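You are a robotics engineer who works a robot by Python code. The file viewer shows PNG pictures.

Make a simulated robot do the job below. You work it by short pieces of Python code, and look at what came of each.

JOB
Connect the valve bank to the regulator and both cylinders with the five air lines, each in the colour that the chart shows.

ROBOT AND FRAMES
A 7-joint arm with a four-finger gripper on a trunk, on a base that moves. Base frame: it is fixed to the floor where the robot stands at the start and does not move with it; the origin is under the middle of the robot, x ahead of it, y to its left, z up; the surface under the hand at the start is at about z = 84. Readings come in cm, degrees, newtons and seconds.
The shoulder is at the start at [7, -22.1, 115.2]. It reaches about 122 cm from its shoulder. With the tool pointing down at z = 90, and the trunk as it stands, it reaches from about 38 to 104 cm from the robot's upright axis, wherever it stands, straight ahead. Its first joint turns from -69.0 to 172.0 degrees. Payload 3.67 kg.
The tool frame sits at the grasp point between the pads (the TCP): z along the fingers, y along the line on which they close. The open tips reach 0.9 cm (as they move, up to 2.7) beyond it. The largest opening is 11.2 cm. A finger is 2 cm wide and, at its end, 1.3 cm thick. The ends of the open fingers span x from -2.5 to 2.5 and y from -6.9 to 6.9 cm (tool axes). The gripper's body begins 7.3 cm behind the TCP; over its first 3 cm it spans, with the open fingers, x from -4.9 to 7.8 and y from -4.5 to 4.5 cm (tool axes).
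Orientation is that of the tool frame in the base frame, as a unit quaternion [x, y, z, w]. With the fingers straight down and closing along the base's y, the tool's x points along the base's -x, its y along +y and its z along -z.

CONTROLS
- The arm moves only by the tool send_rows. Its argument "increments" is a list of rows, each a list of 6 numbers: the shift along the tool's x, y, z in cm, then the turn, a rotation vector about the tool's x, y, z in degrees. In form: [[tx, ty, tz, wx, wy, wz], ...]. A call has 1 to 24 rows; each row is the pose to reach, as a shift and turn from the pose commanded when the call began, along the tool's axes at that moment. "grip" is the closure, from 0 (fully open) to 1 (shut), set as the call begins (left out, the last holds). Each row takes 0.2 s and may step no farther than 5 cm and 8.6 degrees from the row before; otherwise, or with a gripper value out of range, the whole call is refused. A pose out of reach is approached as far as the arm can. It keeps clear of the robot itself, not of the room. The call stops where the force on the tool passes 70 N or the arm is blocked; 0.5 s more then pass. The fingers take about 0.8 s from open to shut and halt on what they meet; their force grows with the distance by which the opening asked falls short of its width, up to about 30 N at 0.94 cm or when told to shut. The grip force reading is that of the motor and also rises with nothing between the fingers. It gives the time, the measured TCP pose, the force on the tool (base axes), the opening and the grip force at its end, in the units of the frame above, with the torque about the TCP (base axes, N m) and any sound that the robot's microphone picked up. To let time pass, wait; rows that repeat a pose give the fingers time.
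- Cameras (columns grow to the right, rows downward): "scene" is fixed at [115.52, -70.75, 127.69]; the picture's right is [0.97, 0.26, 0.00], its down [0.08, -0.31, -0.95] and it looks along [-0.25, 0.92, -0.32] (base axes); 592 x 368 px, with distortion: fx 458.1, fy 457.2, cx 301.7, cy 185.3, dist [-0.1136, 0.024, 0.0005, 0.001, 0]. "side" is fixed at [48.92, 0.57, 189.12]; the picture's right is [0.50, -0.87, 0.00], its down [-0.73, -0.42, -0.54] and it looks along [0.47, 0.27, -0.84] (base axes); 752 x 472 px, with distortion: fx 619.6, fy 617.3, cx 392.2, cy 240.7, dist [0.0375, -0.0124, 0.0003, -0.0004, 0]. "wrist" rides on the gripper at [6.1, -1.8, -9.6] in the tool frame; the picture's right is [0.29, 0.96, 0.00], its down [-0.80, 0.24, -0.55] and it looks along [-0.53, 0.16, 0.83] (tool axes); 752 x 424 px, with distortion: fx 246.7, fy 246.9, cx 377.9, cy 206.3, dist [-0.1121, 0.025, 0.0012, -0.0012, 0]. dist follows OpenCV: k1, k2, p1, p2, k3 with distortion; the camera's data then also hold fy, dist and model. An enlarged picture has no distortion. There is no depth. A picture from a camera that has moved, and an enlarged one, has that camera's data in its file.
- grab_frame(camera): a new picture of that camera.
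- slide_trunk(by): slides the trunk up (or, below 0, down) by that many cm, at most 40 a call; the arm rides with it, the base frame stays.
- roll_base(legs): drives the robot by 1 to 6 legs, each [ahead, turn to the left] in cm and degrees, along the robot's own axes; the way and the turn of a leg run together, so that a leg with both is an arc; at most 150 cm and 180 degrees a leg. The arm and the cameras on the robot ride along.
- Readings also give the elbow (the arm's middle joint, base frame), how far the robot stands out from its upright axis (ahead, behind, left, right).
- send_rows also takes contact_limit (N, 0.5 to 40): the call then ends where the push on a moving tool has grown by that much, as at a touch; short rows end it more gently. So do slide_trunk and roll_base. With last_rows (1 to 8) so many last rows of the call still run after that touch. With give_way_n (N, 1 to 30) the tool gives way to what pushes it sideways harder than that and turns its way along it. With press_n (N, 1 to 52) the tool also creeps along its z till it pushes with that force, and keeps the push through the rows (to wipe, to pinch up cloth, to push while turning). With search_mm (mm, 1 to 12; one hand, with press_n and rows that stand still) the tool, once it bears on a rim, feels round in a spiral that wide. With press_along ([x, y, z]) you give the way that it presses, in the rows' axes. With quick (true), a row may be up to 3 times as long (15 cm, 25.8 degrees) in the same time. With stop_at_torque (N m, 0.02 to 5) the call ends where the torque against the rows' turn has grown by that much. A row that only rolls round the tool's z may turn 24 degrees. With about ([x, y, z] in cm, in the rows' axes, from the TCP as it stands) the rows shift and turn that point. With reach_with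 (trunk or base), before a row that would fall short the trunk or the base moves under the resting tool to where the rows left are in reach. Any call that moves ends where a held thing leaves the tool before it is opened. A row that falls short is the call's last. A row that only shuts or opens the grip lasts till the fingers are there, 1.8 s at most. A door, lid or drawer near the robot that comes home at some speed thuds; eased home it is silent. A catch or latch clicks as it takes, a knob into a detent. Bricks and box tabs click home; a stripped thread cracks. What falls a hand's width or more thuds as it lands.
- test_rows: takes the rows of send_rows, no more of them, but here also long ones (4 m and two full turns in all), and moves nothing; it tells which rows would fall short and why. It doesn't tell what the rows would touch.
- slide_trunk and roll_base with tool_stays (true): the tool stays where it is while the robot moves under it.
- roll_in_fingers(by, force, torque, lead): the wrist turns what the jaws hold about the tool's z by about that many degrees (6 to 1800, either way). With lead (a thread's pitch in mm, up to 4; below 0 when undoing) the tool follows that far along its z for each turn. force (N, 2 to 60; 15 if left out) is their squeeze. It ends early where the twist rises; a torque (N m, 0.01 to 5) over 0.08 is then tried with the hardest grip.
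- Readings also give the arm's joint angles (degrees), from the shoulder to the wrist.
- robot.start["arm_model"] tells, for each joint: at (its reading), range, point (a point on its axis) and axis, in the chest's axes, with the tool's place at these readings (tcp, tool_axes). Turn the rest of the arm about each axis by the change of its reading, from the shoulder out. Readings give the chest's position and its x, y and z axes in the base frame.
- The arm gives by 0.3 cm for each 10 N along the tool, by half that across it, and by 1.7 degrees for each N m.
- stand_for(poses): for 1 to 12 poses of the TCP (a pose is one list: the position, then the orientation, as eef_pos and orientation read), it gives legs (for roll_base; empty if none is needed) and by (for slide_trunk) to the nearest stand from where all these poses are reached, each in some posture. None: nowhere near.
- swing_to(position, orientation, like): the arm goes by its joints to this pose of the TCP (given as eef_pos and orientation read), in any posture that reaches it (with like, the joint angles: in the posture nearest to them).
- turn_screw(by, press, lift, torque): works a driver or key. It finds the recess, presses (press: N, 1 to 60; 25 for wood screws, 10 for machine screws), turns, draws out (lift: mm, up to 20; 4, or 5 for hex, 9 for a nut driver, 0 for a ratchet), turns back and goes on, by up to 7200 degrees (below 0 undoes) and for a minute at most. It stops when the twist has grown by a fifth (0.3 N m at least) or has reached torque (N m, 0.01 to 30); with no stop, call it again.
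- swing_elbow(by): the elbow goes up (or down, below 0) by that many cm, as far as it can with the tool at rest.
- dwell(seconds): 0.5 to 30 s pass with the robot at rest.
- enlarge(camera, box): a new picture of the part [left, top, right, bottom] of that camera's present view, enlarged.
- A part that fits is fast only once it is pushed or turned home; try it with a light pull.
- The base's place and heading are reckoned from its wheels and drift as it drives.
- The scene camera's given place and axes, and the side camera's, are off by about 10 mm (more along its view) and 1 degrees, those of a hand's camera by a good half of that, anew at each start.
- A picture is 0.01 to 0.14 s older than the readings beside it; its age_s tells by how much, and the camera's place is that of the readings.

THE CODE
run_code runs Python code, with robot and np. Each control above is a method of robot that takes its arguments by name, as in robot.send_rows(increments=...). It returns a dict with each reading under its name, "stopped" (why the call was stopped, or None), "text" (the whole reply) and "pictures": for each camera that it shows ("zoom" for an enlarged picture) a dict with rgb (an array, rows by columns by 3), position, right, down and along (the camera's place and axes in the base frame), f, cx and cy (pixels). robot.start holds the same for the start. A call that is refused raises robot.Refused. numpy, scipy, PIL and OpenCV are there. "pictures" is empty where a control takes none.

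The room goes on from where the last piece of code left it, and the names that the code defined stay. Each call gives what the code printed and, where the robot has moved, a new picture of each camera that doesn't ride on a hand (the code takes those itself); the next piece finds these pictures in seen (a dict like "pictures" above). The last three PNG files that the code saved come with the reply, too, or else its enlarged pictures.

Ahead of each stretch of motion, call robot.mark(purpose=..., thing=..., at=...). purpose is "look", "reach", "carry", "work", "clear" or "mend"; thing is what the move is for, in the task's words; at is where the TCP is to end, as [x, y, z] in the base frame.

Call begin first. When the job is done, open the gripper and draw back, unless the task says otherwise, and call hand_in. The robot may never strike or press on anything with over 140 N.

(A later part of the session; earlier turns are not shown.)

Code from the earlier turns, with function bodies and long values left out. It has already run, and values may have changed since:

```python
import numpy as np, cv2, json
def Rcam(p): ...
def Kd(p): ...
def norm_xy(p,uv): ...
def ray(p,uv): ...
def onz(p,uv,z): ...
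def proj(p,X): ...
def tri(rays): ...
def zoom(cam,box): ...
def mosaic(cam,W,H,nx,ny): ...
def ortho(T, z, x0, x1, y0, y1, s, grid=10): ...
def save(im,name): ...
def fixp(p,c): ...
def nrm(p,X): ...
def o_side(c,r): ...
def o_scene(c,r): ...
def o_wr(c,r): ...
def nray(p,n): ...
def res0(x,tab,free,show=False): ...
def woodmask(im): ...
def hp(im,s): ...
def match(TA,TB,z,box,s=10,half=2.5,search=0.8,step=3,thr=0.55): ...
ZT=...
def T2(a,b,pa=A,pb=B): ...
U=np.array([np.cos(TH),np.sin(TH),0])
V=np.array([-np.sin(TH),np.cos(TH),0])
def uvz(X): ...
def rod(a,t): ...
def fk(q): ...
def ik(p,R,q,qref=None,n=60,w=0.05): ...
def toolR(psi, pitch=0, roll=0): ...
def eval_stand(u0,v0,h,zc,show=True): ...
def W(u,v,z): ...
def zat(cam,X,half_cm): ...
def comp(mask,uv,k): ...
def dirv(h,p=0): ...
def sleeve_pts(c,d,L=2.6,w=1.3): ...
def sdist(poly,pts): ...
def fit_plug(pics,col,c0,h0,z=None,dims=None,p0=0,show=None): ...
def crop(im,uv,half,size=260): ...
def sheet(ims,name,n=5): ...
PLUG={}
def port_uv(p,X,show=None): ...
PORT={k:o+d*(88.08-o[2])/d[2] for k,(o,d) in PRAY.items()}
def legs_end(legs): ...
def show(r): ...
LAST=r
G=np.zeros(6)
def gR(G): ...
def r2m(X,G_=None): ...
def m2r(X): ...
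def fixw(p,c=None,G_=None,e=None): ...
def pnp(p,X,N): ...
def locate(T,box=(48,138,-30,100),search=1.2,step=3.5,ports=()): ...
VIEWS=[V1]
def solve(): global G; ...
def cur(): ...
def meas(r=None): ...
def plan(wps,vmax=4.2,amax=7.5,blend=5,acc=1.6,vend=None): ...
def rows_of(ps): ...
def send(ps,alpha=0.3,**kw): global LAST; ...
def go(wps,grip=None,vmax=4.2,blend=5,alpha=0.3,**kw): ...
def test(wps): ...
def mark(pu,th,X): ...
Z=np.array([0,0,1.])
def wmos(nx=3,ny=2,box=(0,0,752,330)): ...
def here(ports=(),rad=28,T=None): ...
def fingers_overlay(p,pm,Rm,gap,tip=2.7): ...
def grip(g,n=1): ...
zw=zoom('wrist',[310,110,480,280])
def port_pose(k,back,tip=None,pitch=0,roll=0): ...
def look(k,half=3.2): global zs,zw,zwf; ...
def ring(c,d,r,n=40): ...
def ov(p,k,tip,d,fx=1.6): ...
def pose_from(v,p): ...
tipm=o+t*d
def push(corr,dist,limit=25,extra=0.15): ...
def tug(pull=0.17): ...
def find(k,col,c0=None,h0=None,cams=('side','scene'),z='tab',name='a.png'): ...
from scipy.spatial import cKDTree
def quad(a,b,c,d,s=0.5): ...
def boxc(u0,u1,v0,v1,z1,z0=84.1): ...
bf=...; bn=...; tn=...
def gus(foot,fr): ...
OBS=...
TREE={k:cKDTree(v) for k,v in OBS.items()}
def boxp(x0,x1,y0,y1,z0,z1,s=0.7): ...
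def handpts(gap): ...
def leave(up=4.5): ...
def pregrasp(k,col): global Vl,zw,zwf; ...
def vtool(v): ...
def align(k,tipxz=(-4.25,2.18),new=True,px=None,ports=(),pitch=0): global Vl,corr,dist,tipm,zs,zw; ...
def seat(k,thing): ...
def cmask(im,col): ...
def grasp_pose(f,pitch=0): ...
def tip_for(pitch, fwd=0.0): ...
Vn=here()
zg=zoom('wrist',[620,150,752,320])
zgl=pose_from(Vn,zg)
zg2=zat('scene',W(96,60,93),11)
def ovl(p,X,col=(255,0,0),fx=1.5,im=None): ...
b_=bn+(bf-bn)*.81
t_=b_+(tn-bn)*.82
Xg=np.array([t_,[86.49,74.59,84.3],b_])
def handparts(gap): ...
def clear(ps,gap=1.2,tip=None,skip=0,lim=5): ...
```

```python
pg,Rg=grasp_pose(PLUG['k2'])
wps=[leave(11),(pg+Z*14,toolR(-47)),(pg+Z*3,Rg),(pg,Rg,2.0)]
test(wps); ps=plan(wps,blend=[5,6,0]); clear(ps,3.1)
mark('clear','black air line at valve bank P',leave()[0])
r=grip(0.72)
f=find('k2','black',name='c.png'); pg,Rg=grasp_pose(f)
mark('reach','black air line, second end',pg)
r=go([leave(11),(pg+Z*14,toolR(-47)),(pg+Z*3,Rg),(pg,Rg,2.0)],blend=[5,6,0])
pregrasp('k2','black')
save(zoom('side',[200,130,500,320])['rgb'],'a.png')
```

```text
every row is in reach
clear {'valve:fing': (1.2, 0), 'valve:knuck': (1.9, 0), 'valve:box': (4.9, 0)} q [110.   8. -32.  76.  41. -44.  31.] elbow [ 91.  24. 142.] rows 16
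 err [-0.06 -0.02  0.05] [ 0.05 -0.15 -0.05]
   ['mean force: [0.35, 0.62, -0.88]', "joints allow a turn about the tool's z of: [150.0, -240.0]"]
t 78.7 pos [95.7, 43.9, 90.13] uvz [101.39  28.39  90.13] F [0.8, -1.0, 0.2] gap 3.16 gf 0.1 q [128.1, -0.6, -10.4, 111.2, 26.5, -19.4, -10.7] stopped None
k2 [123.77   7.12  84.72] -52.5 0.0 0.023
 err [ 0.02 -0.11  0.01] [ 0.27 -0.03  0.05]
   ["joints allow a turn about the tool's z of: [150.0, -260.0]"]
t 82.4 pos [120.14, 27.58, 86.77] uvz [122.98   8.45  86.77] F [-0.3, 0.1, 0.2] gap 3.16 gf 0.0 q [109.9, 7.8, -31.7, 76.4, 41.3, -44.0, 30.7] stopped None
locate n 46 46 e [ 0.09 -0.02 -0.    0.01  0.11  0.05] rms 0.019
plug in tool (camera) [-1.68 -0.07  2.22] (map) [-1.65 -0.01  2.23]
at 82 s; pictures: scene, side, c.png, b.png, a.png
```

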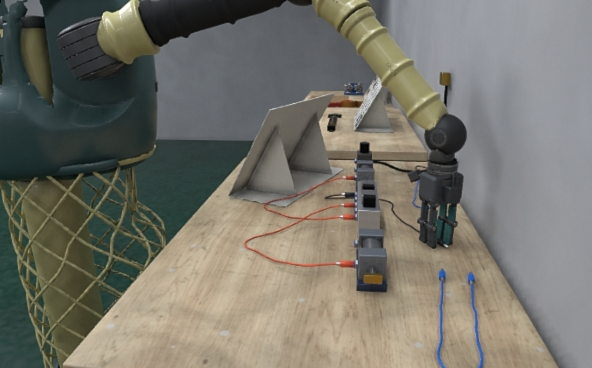

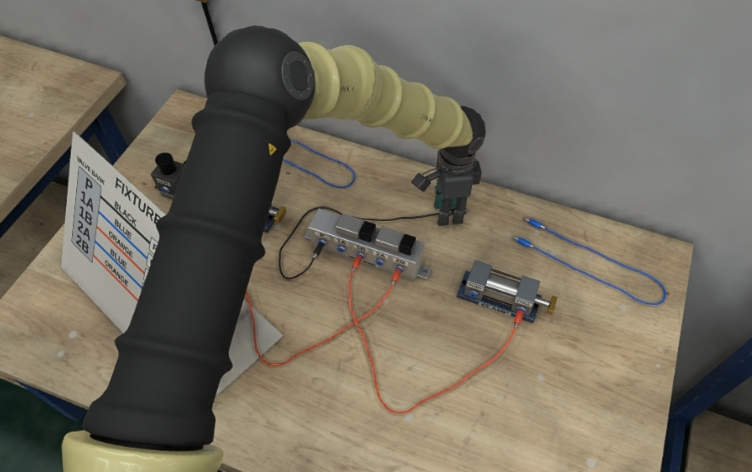

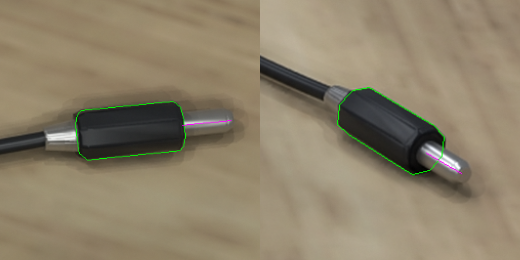

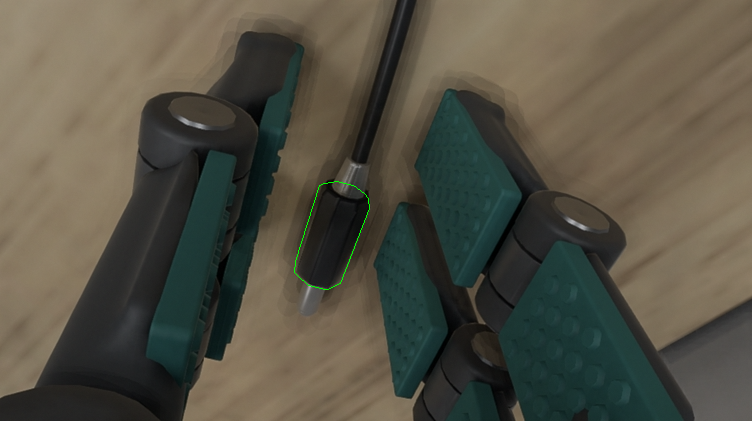

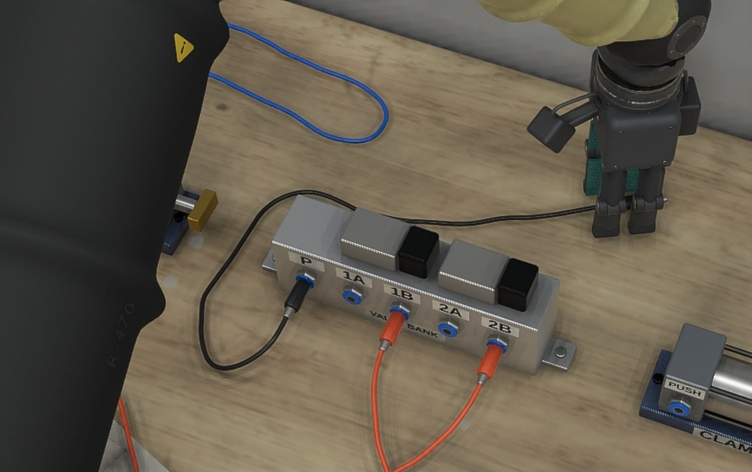

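```python
VIEWS.append(Vl)
r=grip(1.0)
TIP=np.array([-4.42,-0.15,2.15])
p0,R0_=cur()
wps=[(p0+Z*14+V*5-U*2,toolR(-50)),(W(110,27,122),toolR(-25)),(W(95,31,121),toolR(0)),(W(97.5,41,105),toolR(9,0,16))]
test(wps); ps=plan(wps,vmax=4.0,blend=[7,8,7]); clear(ps,tip=TIP)
mark('carry','black air line to REGULATOR OUT',port_pose('reg',-1.3,None,0,32)[0])
r=send(ps)
save(zoom('scene',[270,110,450,260])['rgb'],'a.png'); save(zoom('side',[160,140,430,330])['rgb'],'b.png'); save(robot.grab_frame(camera='wrist')['pictures']['wrist']['rgb'],'c.png')
```

```text
err [-0.05 -0.18 -0.02] [0.24 0.08 0.03]
   ['mean force: [-0.59, 0.09, 0.91]', "joints allow a turn about the tool's z of: [150.0, -260.0]"]
t 82.9 pos [120.09, 27.47, 86.74] uvz [122.91   8.35  86.74] F [-0.1, -0.1, 0.9] gap 1.18 gf 29.6 q [109.9, 7.9, -31.7, 76.3, 41.3, -44.0, 30.7] stopped None
every row is in reach
clear {'chart:cam': (4.0, 20)} q [144.  -0.  -2. 117.  38. -27. -15.] elbow [ 73.  27. 167.] rows 21
 err [ 0.    0.06 -0.02] [-0.07 -0.06  0.06]
   ["joints allow a turn about the tool's z of: [90.0, -250.0]"]
t 87.5 pos [89.79, 55.58, 104.8] uvz [ 97.38  40.85 104.8 ] F [-0.9, 0.2, 0.5] gap 1.18 gf 29.7 q [144.1, 2.2, 0.1, 116.8, 32.0, -25.4, -9.6] stopped None
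at 88 s; pictures: scene, side, a.png, b.png, c.png
```

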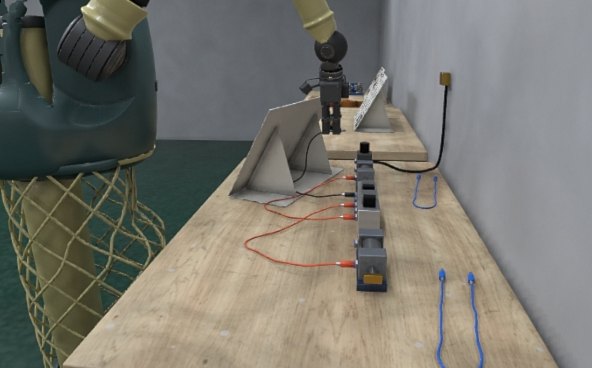

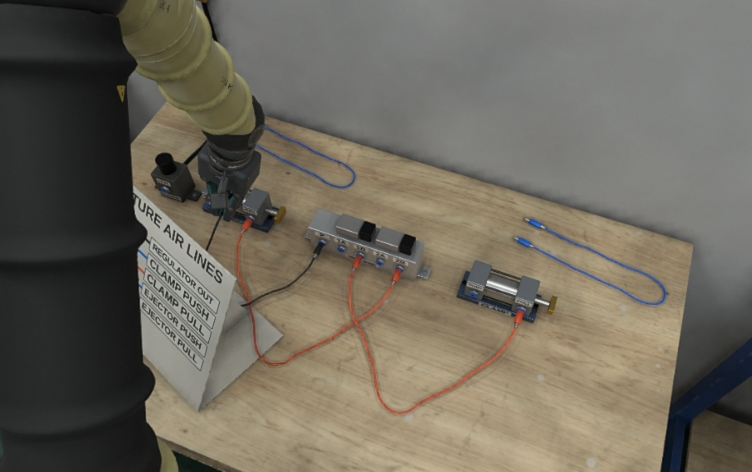

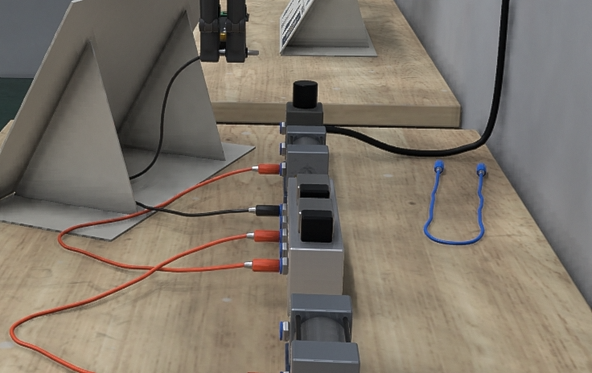

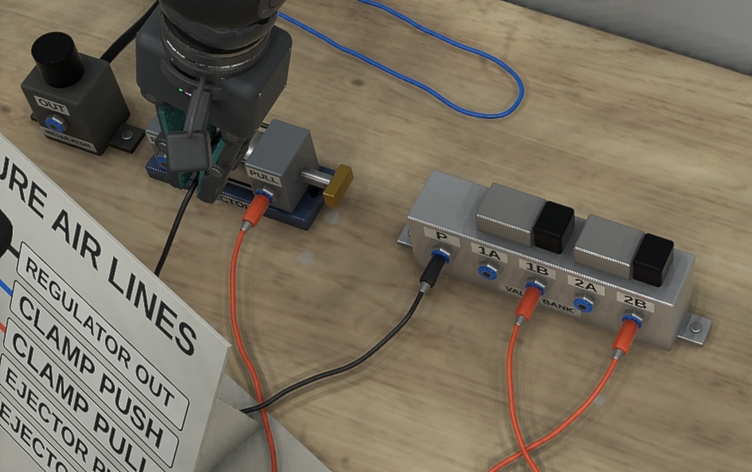

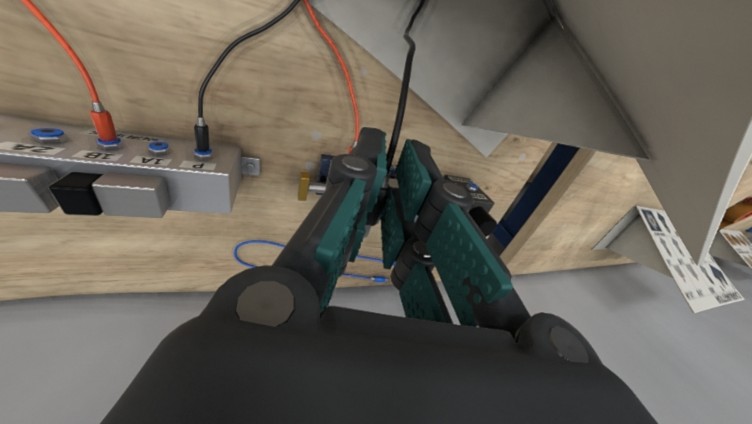

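```python
solve()
pp,Rp=port_pose('reg',0.7,None,0,32)
pa=pp-Rp[:,2]*5.5+U*0.25
wps=[(pp-Rp[:,2]*10+U*0.4,Rp),(pa,Rp,2)]
test(wps+[(pp,Rp)]); ps=plan(wps,vmax=3.2,blend=4); clear(ps,tip=TIP); clear(ps+plan([(pa,Rp),(pp,Rp,0.5)],blend=0)[-10:],tip=TIP,skip=len(ps))
```

```text
handeye [-0.32  0.02 -0.2   0.47 -0.12 -0.38] [0.03 0.18 0.26 0.05 0.06 0.07]
G [ 0.03  0.2   0.18  0.01 -0.02 -0.2 ] [0.03 0.03 0.31 0.03 0.04 0.08]
[[ 0.01 -0.03  0.05  0.07  0.   -0.05]
 [-0.15 -0.1  -0.02  0.01  0.01  0.04]
 [ 0.1   0.01  0.02 -0.03 -0.09  0.08]
 [ 0.03 -0.06 -0.01 -0.05 -0.   -0.05]
 [-0.02 -0.05 -0.03 -0.03  0.01 -0.03]
 [-0.05  0.02 -0.04 -0.1  -0.01 -0.01]
 [-0.02  0.07  0.01  0.07 -0.05 -0.05]
 [ 0.05 -0.05  0.04 -0.03  0.03  0.02]
 [-0.07  0.1  -0.08  0.06  0.01  0.01]
 [-0.02  0.06  0.07  0.02  0.03  0.08]
 [ 0.08  0.06 -0.03  0.05 -0.04 -0.1 ]
 [-0.   -0.02  0.01 -0.    0.05 -0.01]
 [ 0.05 -0.01 -0.01  0.02  0.04  0.03]]
every row is in reach
clear {'chart:fing': (1.9, 8), 'chart:knuck': (3.0, 8), 'chart:body': (4.2, 7), 'chart:cam': (1.2, 4), 'ej:fing': (4.8, 6), 'ej:knuck': (4.7, 8), 'reg:fing': (3.0, 8), 'reg:knuck': (4.9, 8), 'reg:tip': (1.5, 8)} q [124.  10.  20. 104.  39. -12. -15.] elbow [ 86.  24. 153.] rows 9
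clear {'chart:fing': (0.8, 18), 'chart:knuck': (1.2, 18), 'chart:body': (2.6, 18), 'chart:cam': (2.5, 9), 'chart:ball': (3.5, 18), 'chart:fore': (3.7, 18), 'chart:tip': (4.9, 18), 'ej:knuck': (4.2, 14), 'ej:body': (3.8, 18), 'ej:box': (4.1, 18), 'reg:fing': (3.1, 11), 'reg:knuck': (3.0, 18), 'reg:body': (4.8, 18), 'reg:box': (3.6, 18), 'reg:tip': (1.2, 9)} q [118.   8.  22. 100.  39. -10. -16.] elbow [ 88.  26. 149.] rows 19
at 88 s; pictures: scene, side
```

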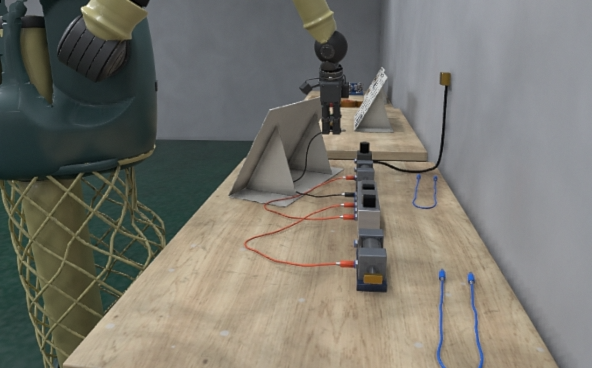

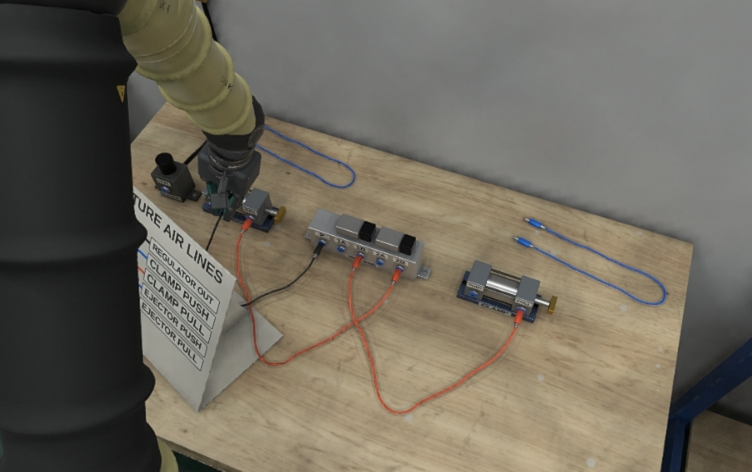

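```python
wps=[(W(101,46.5,98.5),toolR(9,0,30)),(pa-V*2.5+Z*1.2+U*0.3,Rp),(pa,Rp,2)]
ps=plan(wps,vmax=3.0,blend=[5,1.5]); clear(ps,tip=TIP)
r=send(ps)
save(cv2.resize(zat('scene',W(99,58,99),16)['rgb'],None,fx=1.5,fy=1.5),'a.png'); save(cv2.resize(zat('side',W(98,58,97),16)['rgb'],None,fx=1.2,fy=1.2),'b.png'); save(robot.grab_frame(camera='wrist')['pictures']['wrist']['rgb'],'c.png')
```

```text
clear {'chart:fing': (1.9, 9), 'chart:knuck': (3.0, 9), 'chart:body': (4.2, 9), 'chart:cam': (2.2, 9), 'ej:fing': (3.0, 6), 'ej:knuck': (4.7, 9), 'ej:tip': (3.2, 6), 'reg:fing': (3.0, 9), 'reg:knuck': (4.9, 9), 'reg:tip': (1.5, 9)} q [124.  10.  20. 104.  39. -12. -15.] elbow [ 86.  24. 153.] rows 10
 err [ 0.01 -0.1   0.11] [ 0.15 -0.02 -0.01]
   ["joints allow a turn about the tool's z of: [210.0, -250.0]"]
t 90.1 pos [89.02, 73.82, 94.57] uvz [99.47 58.99 94.57] F [-0.6, 0.2, 0.0] gap 1.18 gf 30.0 q [123.9, 10.1, 20.4, 104.2, 37.0, -11.9, -14.1] stopped None
at 90 s; pictures: scene, side, a.png, b.png, c.png
```

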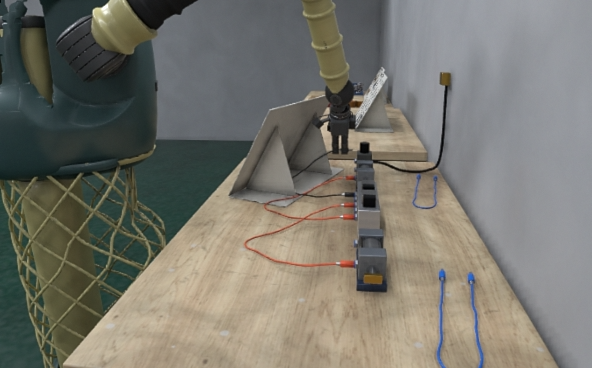

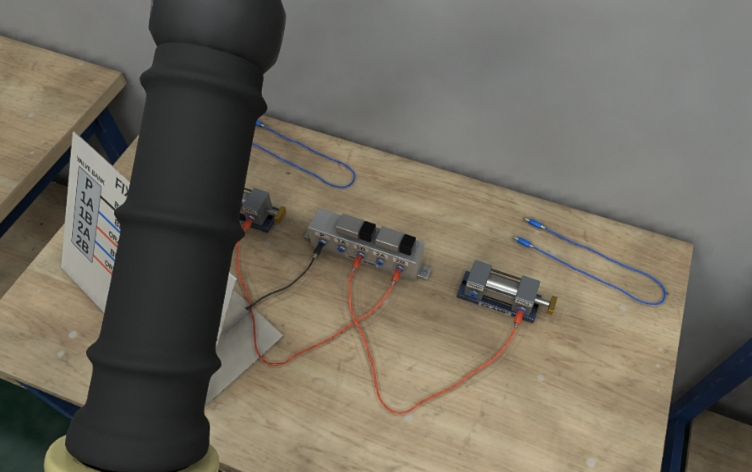

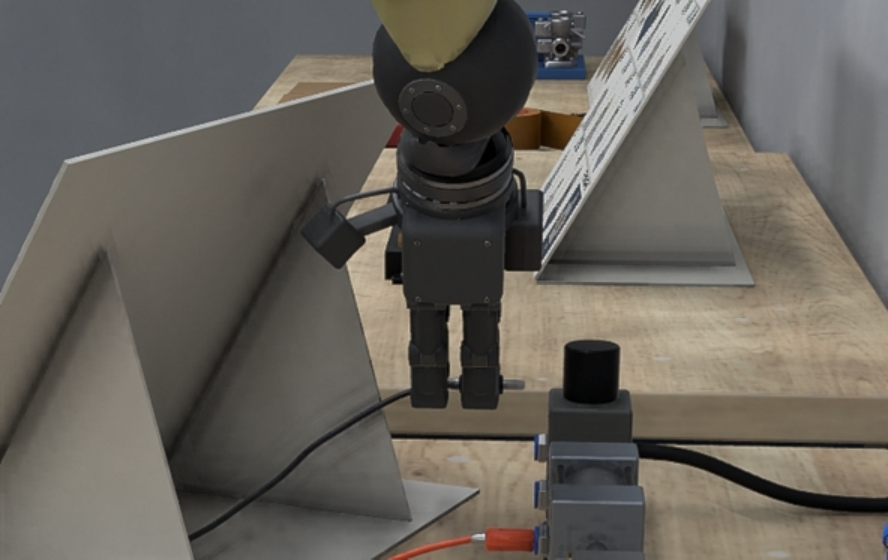

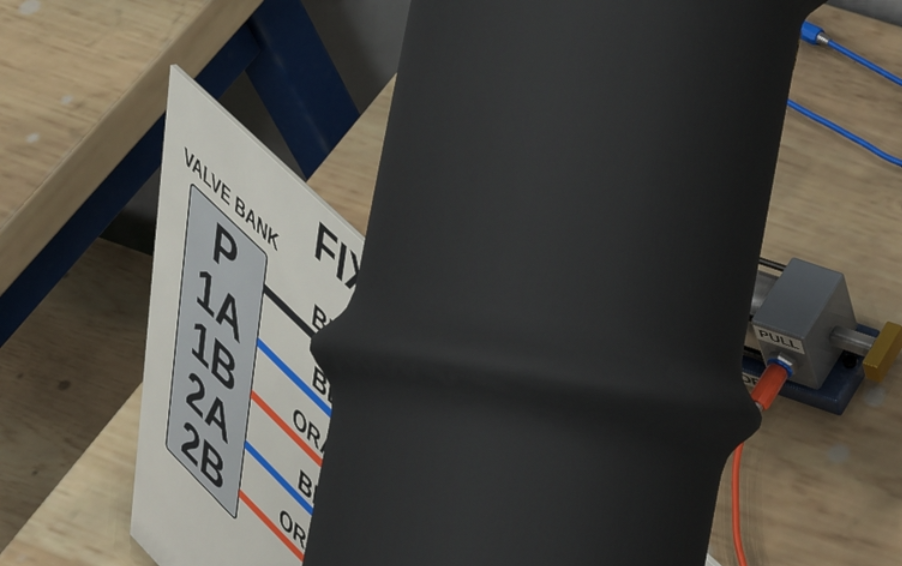

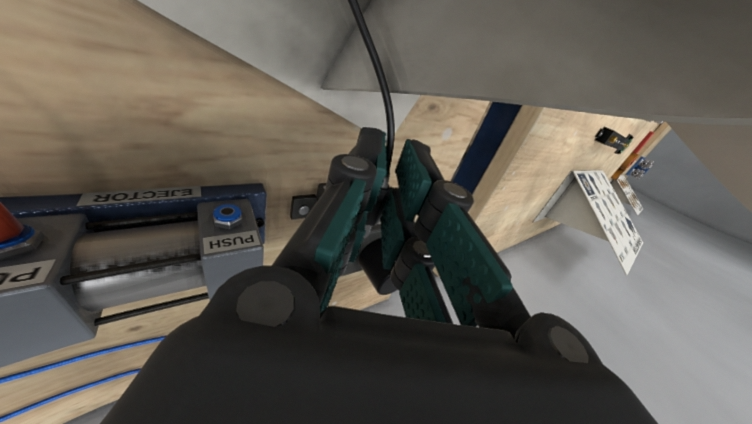

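```python
pp,Rp=port_pose('reg',0.55,None,0,32)
r=send(plan([(pp,Rp,0.5)]),contact_limit=6)
align('reg',tipxz=(-4.42,2.15),ports=('ejPush',))
save(cv2.resize(zat('scene',W(99,60,92),7)['rgb'],None,fx=1.5,fy=1.5),'c.png')
```

```text
err [-0.12 -0.1   0.01] [0.14 0.09 0.02]
   ["joints allow a turn about the tool's z of: [210.0, -250.0]"]
t 92.9 pos [88.32, 76.66, 89.81] uvz [99.22 61.9  89.81] F [0.8, 0.0, 0.3] gap 1.18 gf 29.8 q [118.1, 8.7, 22.7, 100.4, 36.9, -9.4, -14.4] stopped None
locate n 2 2 e [-0.15  0.02 -0.15  0.01  0.05 -0.01] rms 0.0
tip in hand [-4.42 -0.    2.15] port-tip uvz [ 0.67  0.32 -0.04] dir uvz [ 1.    -0.003 -0.002] vtool-meas [ 0.01 -0.34 -0.05]
at 93 s; pictures: scene, side, a.png, b.png, c.png
```

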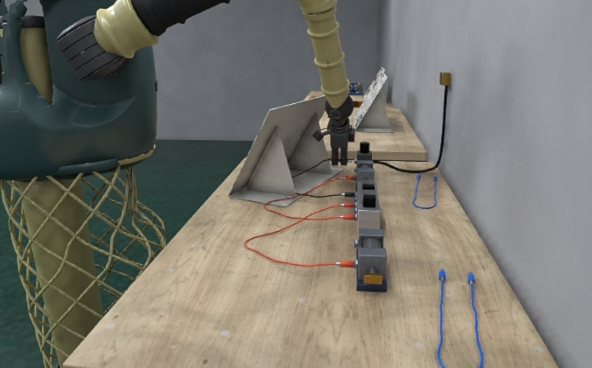

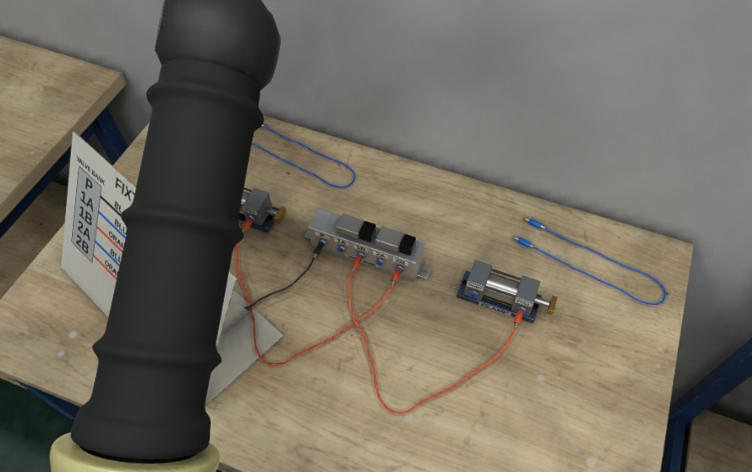

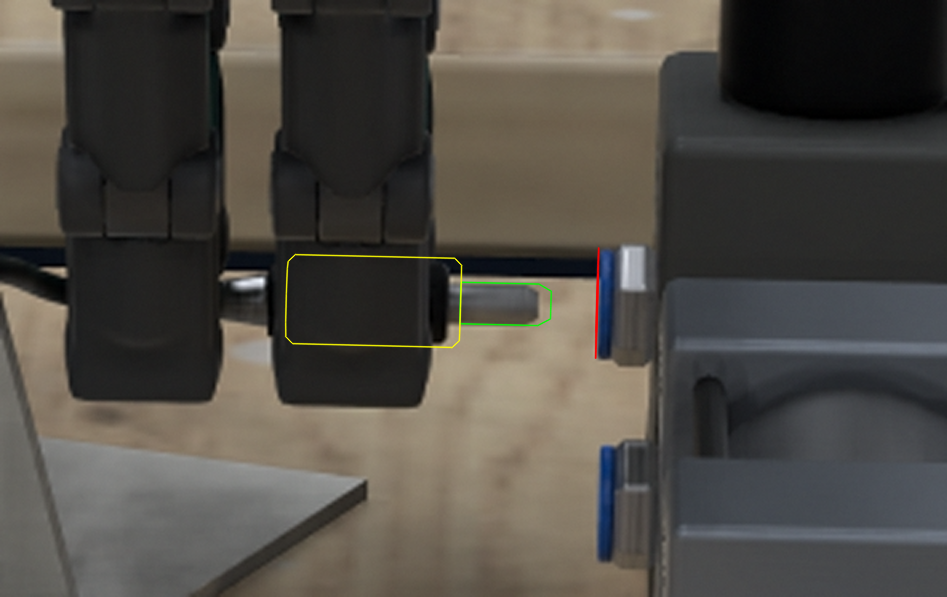

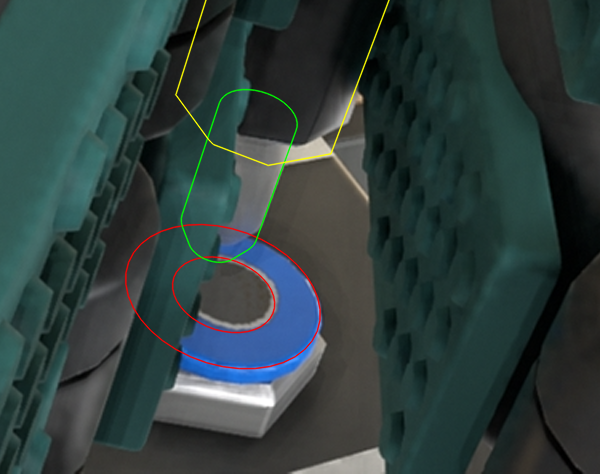

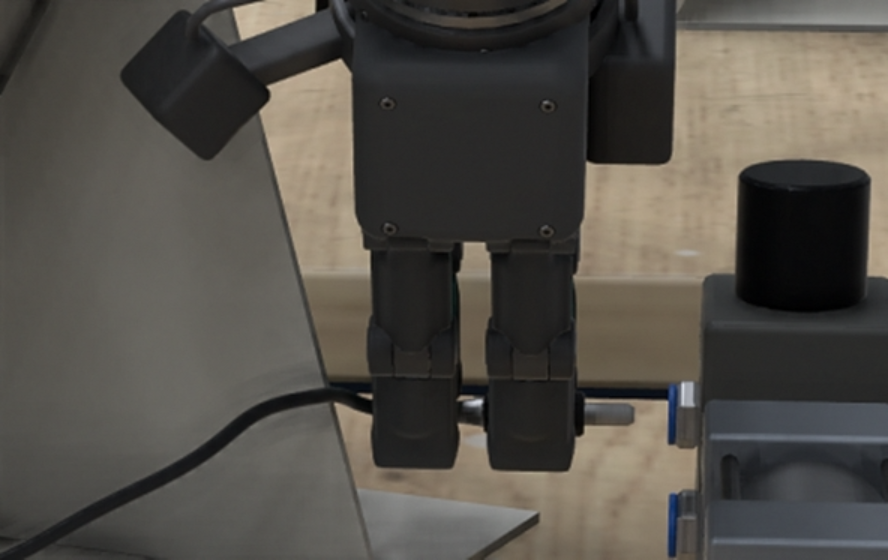

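```python
align('reg',new=False,px=(539,304.5))
save(ov(pose_from(Vl,zw),'reg',tipm+corr+U*dist*0.6,U)[200:,200:800],'c.png')
```

```text
tip in hand [-4.26  0.    2.14] port-tip uvz [ 0.82  0.32 -0.05] dir uvz [ 1.    -0.003 -0.002] vtool-meas [ 0.01 -0.34 -0.05]
at 93 s; pictures: a.png, b.png, c.png
```

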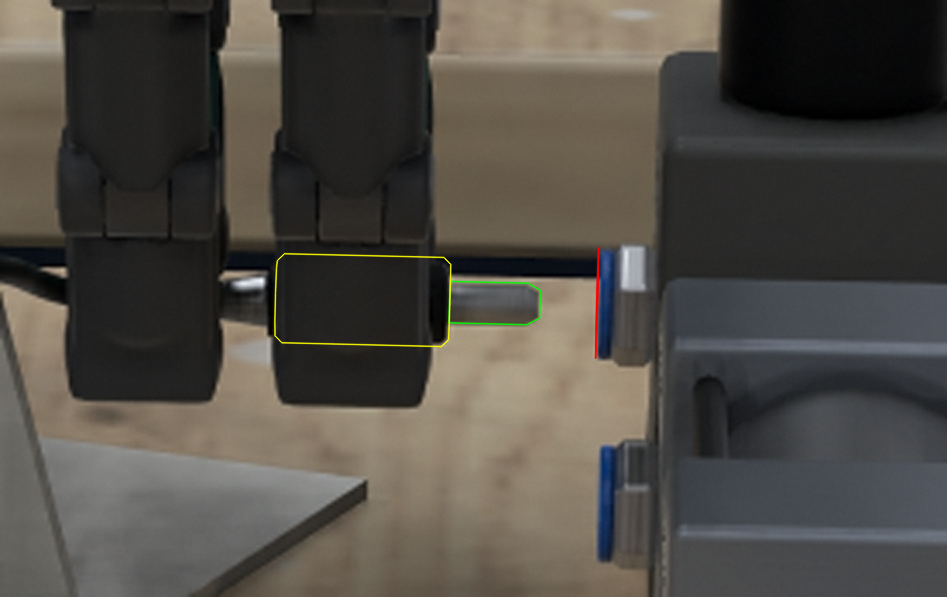

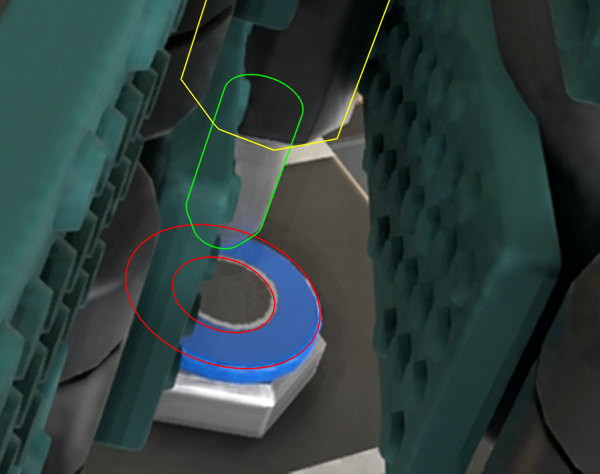

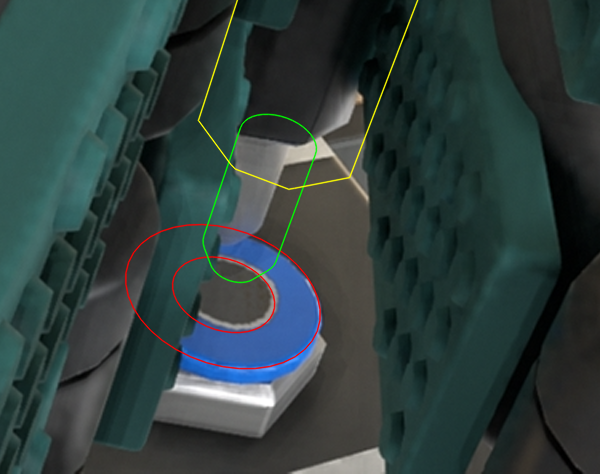

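```python
corr=corr+0.02*V
seat('reg','black air line into REGULATOR OUT')
f=find('b1a','blue',h0=89,cams=('scene',),name='a.png')
```

```text
err [-0.78 -0.02  0.03] [-0.16  0.56  0.29]
   ["joints allow a turn about the tool's z of: [210.0, -250.0]", 'heard: snap']
t 95.0 pos [90.51, 77.41, 89.78] uvz [101.51  62.3   89.78] F [-19.4, -7.0, 2.1] gap 1.18 gf 29.7 q [117.8, 6.5, 20.1, 96.5, 39.4, -14.1, -15.4] stopped None
 err [ 0.21 -0.    0.  ] [-0.   -0.06 -0.02]
   ["joints allow a turn about the tool's z of: [210.0, -250.0]"]
t 95.6 pos [90.48, 77.42, 89.75] uvz [101.48  62.31  89.75] F [2.7, 0.2, -3.0] gap 1.18 gf 30.3 q [117.9, 6.9, 20.7, 97.3, 39.5, -12.6, -15.7] stopped None
pull N 2.7
b1a [125.6   57.74  84.72] 89.2 0.0 0.009
at 96 s; pictures: scene, side, b.png, a.png
```

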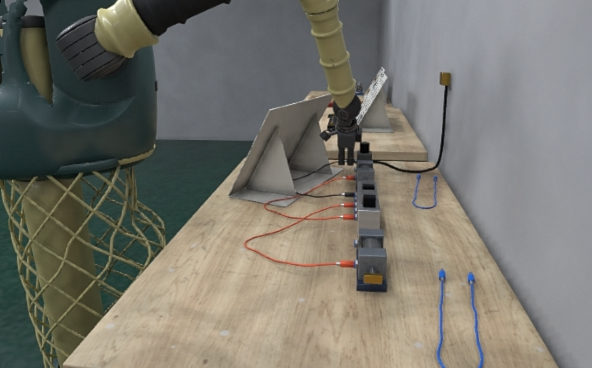

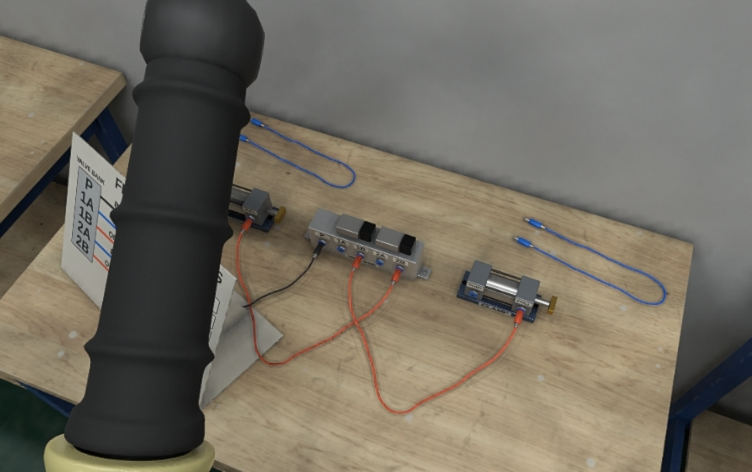

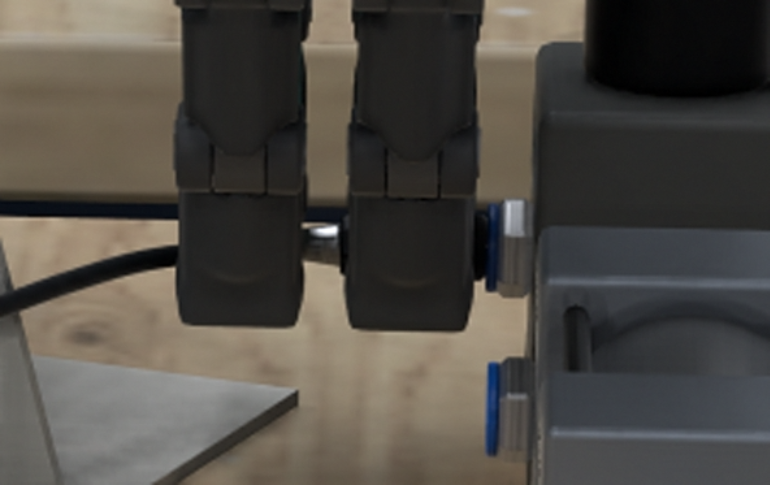

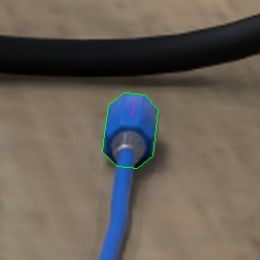

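```python
PLUG['b1a']['c']=W(125.59,57.83,ZT+.6); PLUG['b1a']['h']=89.2
pg,Rg=grasp_pose(PLUG['b1a'])
p0,R0_=cur()
wps=[(p0-R0_[:,2]*10-U*0.2,R0_),(W(112,53,101),toolR(40,0,14)),(pg+Z*11,toolR(85)),(pg+Z*3,Rg),(pg,Rg,2.0)]
test(wps); ps=plan(wps,blend=[4,5,5,0]); clear(ps,3.1)
```

```text
every row is in reach
clear {'chart:fing': (2.4, 0), 'chart:knuck': (3.4, 0), 'chart:body': (4.8, 0), 'chart:cam': (3.1, 2), 'wall:knuck': (4.6, 15), 'wall:body': (4.0, 15), 'wall:ball': (4.0, 15), 'wall:fore': (4.5, 15), 'ej:fing': (3.4, 2), 'ej:knuck': (2.5, 0), 'ej:body': (3.5, 0), 'ej:box': (4.7, 0), 'reg:fing': (1.2, 0), 'reg:knuck': (1.1, 0), 'reg:body': (4.3, 0), 'reg:box': (4.0, 0), 'hose:fing': (4.6, 17), 'hose:box': (4.9, 17), 'hose:ball': (4.0, 15), 'hose:fore': (4.5, 15)} q [102.  -5.   2.  48.  -2. -54. -54.] elbow [ 89.  38. 134.] rows 19
at 96 s; pictures: scene, side
```

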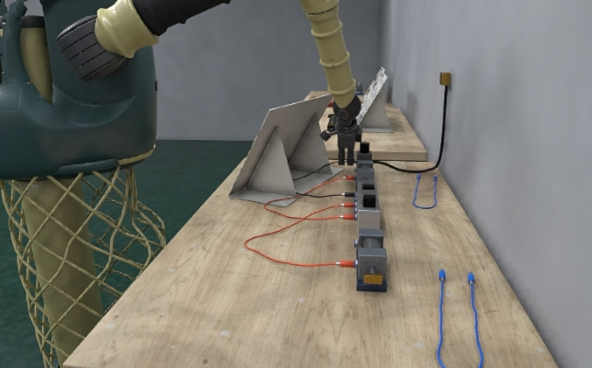

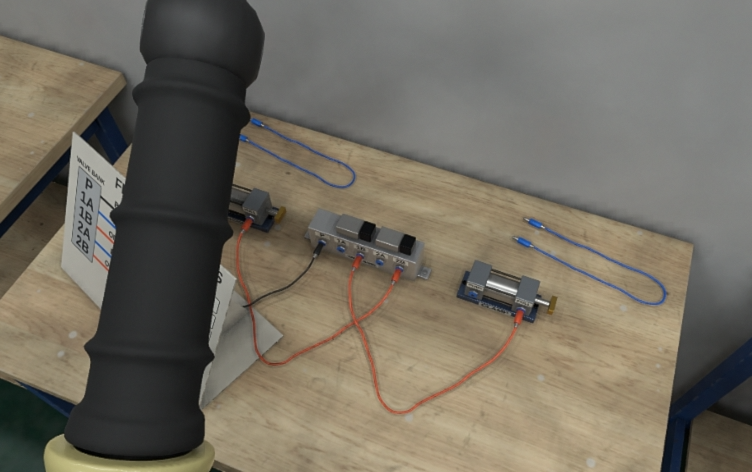

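```python
mark('clear','black air line at REGULATOR OUT',wps[0][0])
r=grip(0.72)
mark('reach','blue air line',pg)
r=go(wps,blend=[4,5,5,0],vmax=3.8)
pregrasp('b1a','blue')
save(zat('scene',PORT['reg']-U*2.5,4.5)['rgb'],'a.png')
```

```text
err [ 0.11 -0.02  0.06] [-0.   -0.06 -0.02]
   ['mean force: [1.12, 0.16, -0.52]', "joints allow a turn about the tool's z of: [210.0, -250.0]"]
t 96.7 pos [90.38, 77.39, 89.81] uvz [101.37  62.3   89.81] F [0.5, 0.7, -1.9] gap 3.16 gf 0.1 q [117.9, 7.0, 20.7, 97.3, 39.4, -12.6, -15.7] stopped None
 err [0.05 0.14 0.01] [-0.15 -0.02 -0.13]
   ["joints allow a turn about the tool's z of: [240.0, -130.0]"]
t 100.8 pos [114.8, 75.01, 86.77] uvz [125.12  56.13  86.77] F [0.3, 0.4, 0.3] gap 3.16 gf 0.1 q [101.8, -4.6, 3.3, 48.0, -3.0, -53.9, -52.6] stopped None
locate n 9 9 e [ 0.07 -0.17  0.02 -0.08 -0.32  0.03] rms 0.033
plug in tool (camera) [-1.8  -0.11  2.11] (map) [-1.61 -0.01  2.24]
at 101 s; pictures: scene, side, b.png, a.png
```

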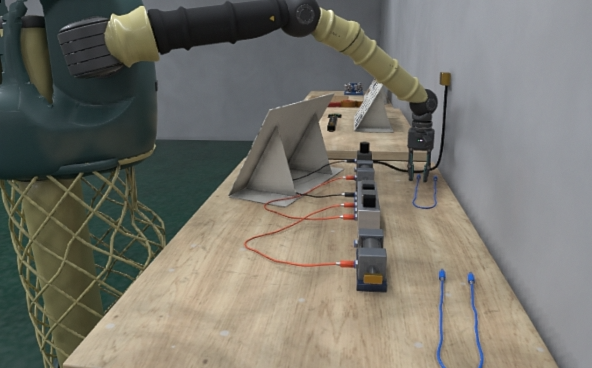

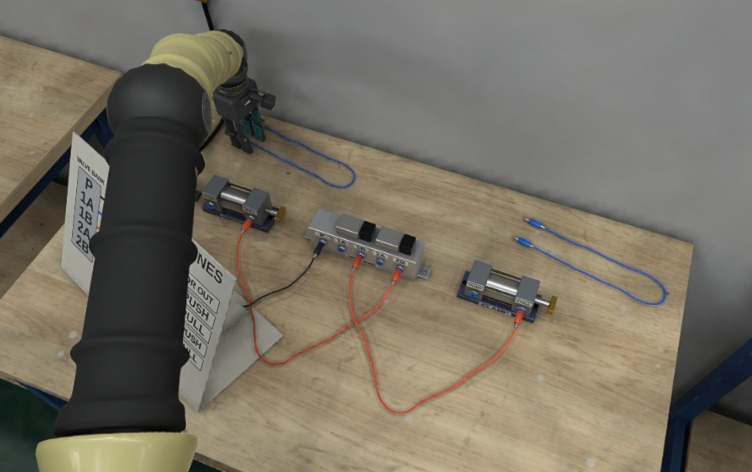

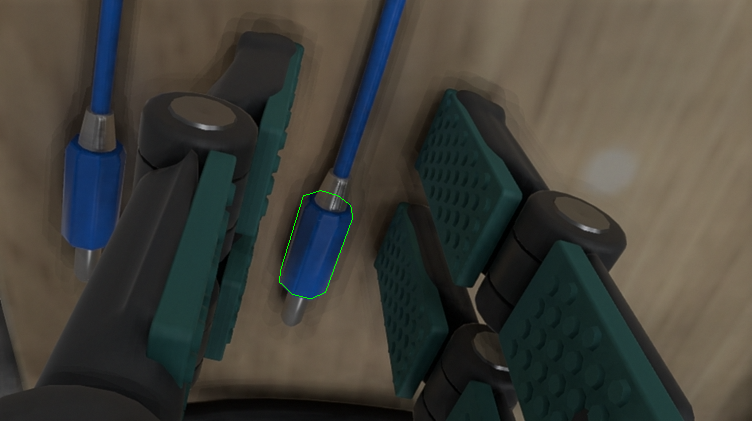

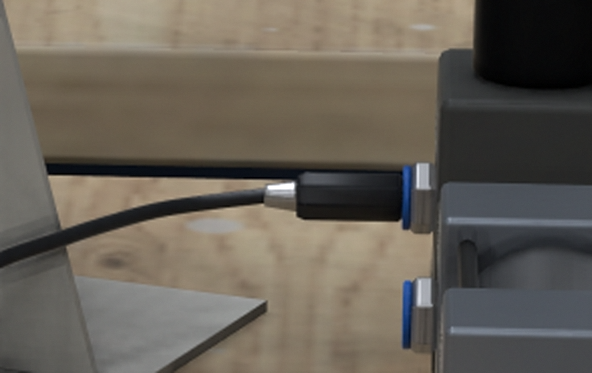

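```python
r=grip(1.0)
TIP=np.array([-4.5,-0.15,2.15])
p0,R0_=cur()
wps=[(p0+Z*15-V*5-U*4,toolR(85)),(W(106,28,106),toolR(40)),(W(91,13,101),toolR(9))]
test(wps); ps=plan(wps,vmax=3.6,blend=[7,8]); clear(ps,tip=TIP)
mark('carry','blue air line to valve bank 2A',port_pose('2A',-1.3)[0])
r=send(ps)
save(zoom('scene',[290,130,470,260])['rgb'],'a.png'); save(zoom('side',[200,100,470,330])['rgb'],'b.png'); save(robot.grab_frame(camera='wrist')['pictures']['wrist']['rgb'],'c.png')
```

```text
err [ 0.09 -0.03 -0.06] [-0.11 -0.01 -0.01]
   ['mean force: [-0.18, 0.17, 0.23]', "joints allow a turn about the tool's z of: [240.0, -130.0]"]
t 101.3 pos [114.87, 74.89, 86.7] uvz [125.17  56.    86.7 ] F [0.9, -0.4, -0.4] gap 1.2 gf 29.6 q [101.7, -4.5, 3.3, 47.9, -3.0, -53.9, -52.7] stopped None
every row is in reach
clear {'wall:body': (4.2, 0), 'wall:ball': (4.3, 0), 'wall:fore': (4.8, 0), 'hose:tip': (3.6, 0)} q [146.   9. -22. 130.  18. -17. -20.] elbow [ 75.  17. 168.] rows 21
 err [-0.02 -0.02 -0.12] [ 0.01 -0.02  0.09]
   ["joints allow a turn about the tool's z of: [180.0, -230.0]"]
t 105.8 pos [87.84, 26.81, 100.7] uvz [ 90.95  12.74 100.7 ] F [-0.2, -0.1, -0.9] gap 1.2 gf 29.9 q [146.3, 8.6, -22.1, 129.9, 18.9, -16.7, -20.6] stopped None
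at 106 s; pictures: scene, side, a.png, b.png, c.png
```

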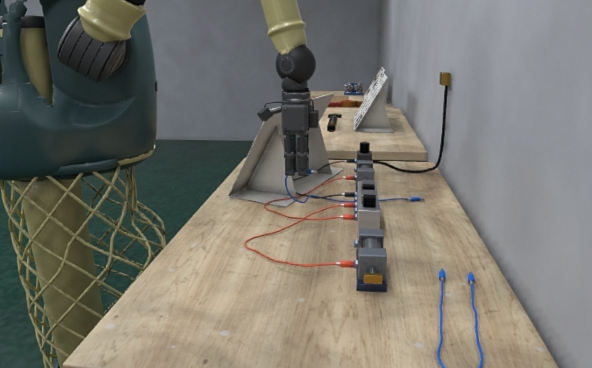

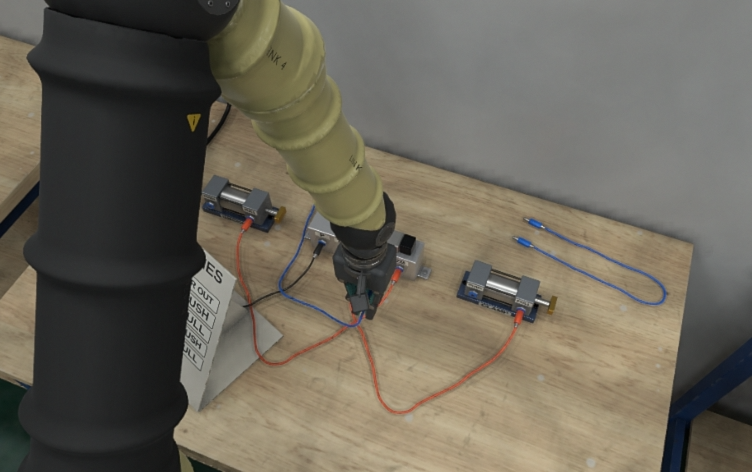

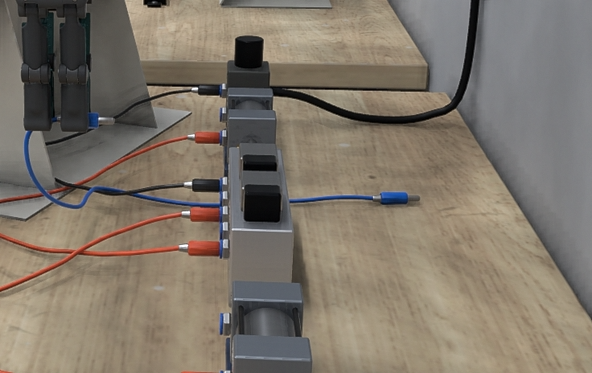

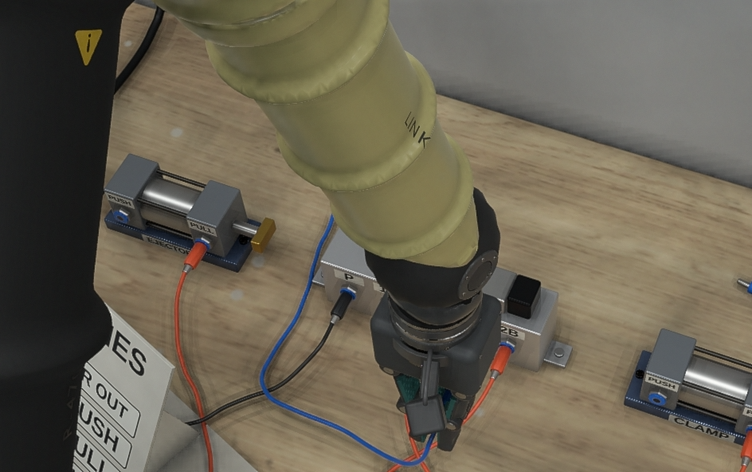

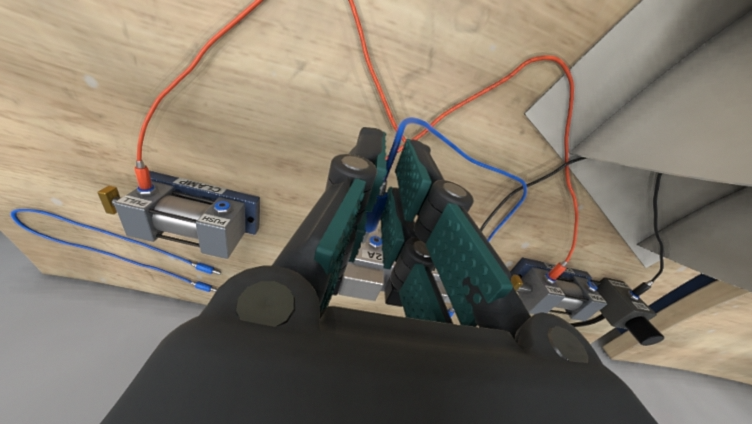

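```python
pp,Rp=port_pose('2A',1.0)
wps=[(pp-U*1.2+Z*2.5,Rp),(pp,Rp,1.5)]
r=go(wps,vmax=3,blend=2.5)
align('2A',tipxz=(-4.5,2.15),ports=('1A',))
save(robot.grab_frame(camera='wrist')['pictures']['wrist']['rgb'],'c.png')
```

```text
err [-0.12 -0.04 -0.01] [-0.12  0.08  0.09]
   ["joints allow a turn about the tool's z of: [230.0, -230.0]"]
t 107.7 pos [95.03, 31.55, 90.04] uvz [98.8  16.3  90.04] F [0.0, 0.7, -0.9] gap 1.2 gf 29.9 q [130.8, 10.5, -15.7, 116.7, 20.5, -14.5, -17.6] stopped None
locate n 69 68 e [ 0.02  0.05  0.02  0.09 -0.09 -0.07] rms 0.016
tip in hand [-4.5  -0.    2.15] port-tip uvz [1.18 0.1  0.04] dir uvz [ 1.    -0.001 -0.   ] vtool-meas [-0.06 -0.21 -0.03]
at 108 s; pictures: scene, side, a.png, b.png, c.png
```

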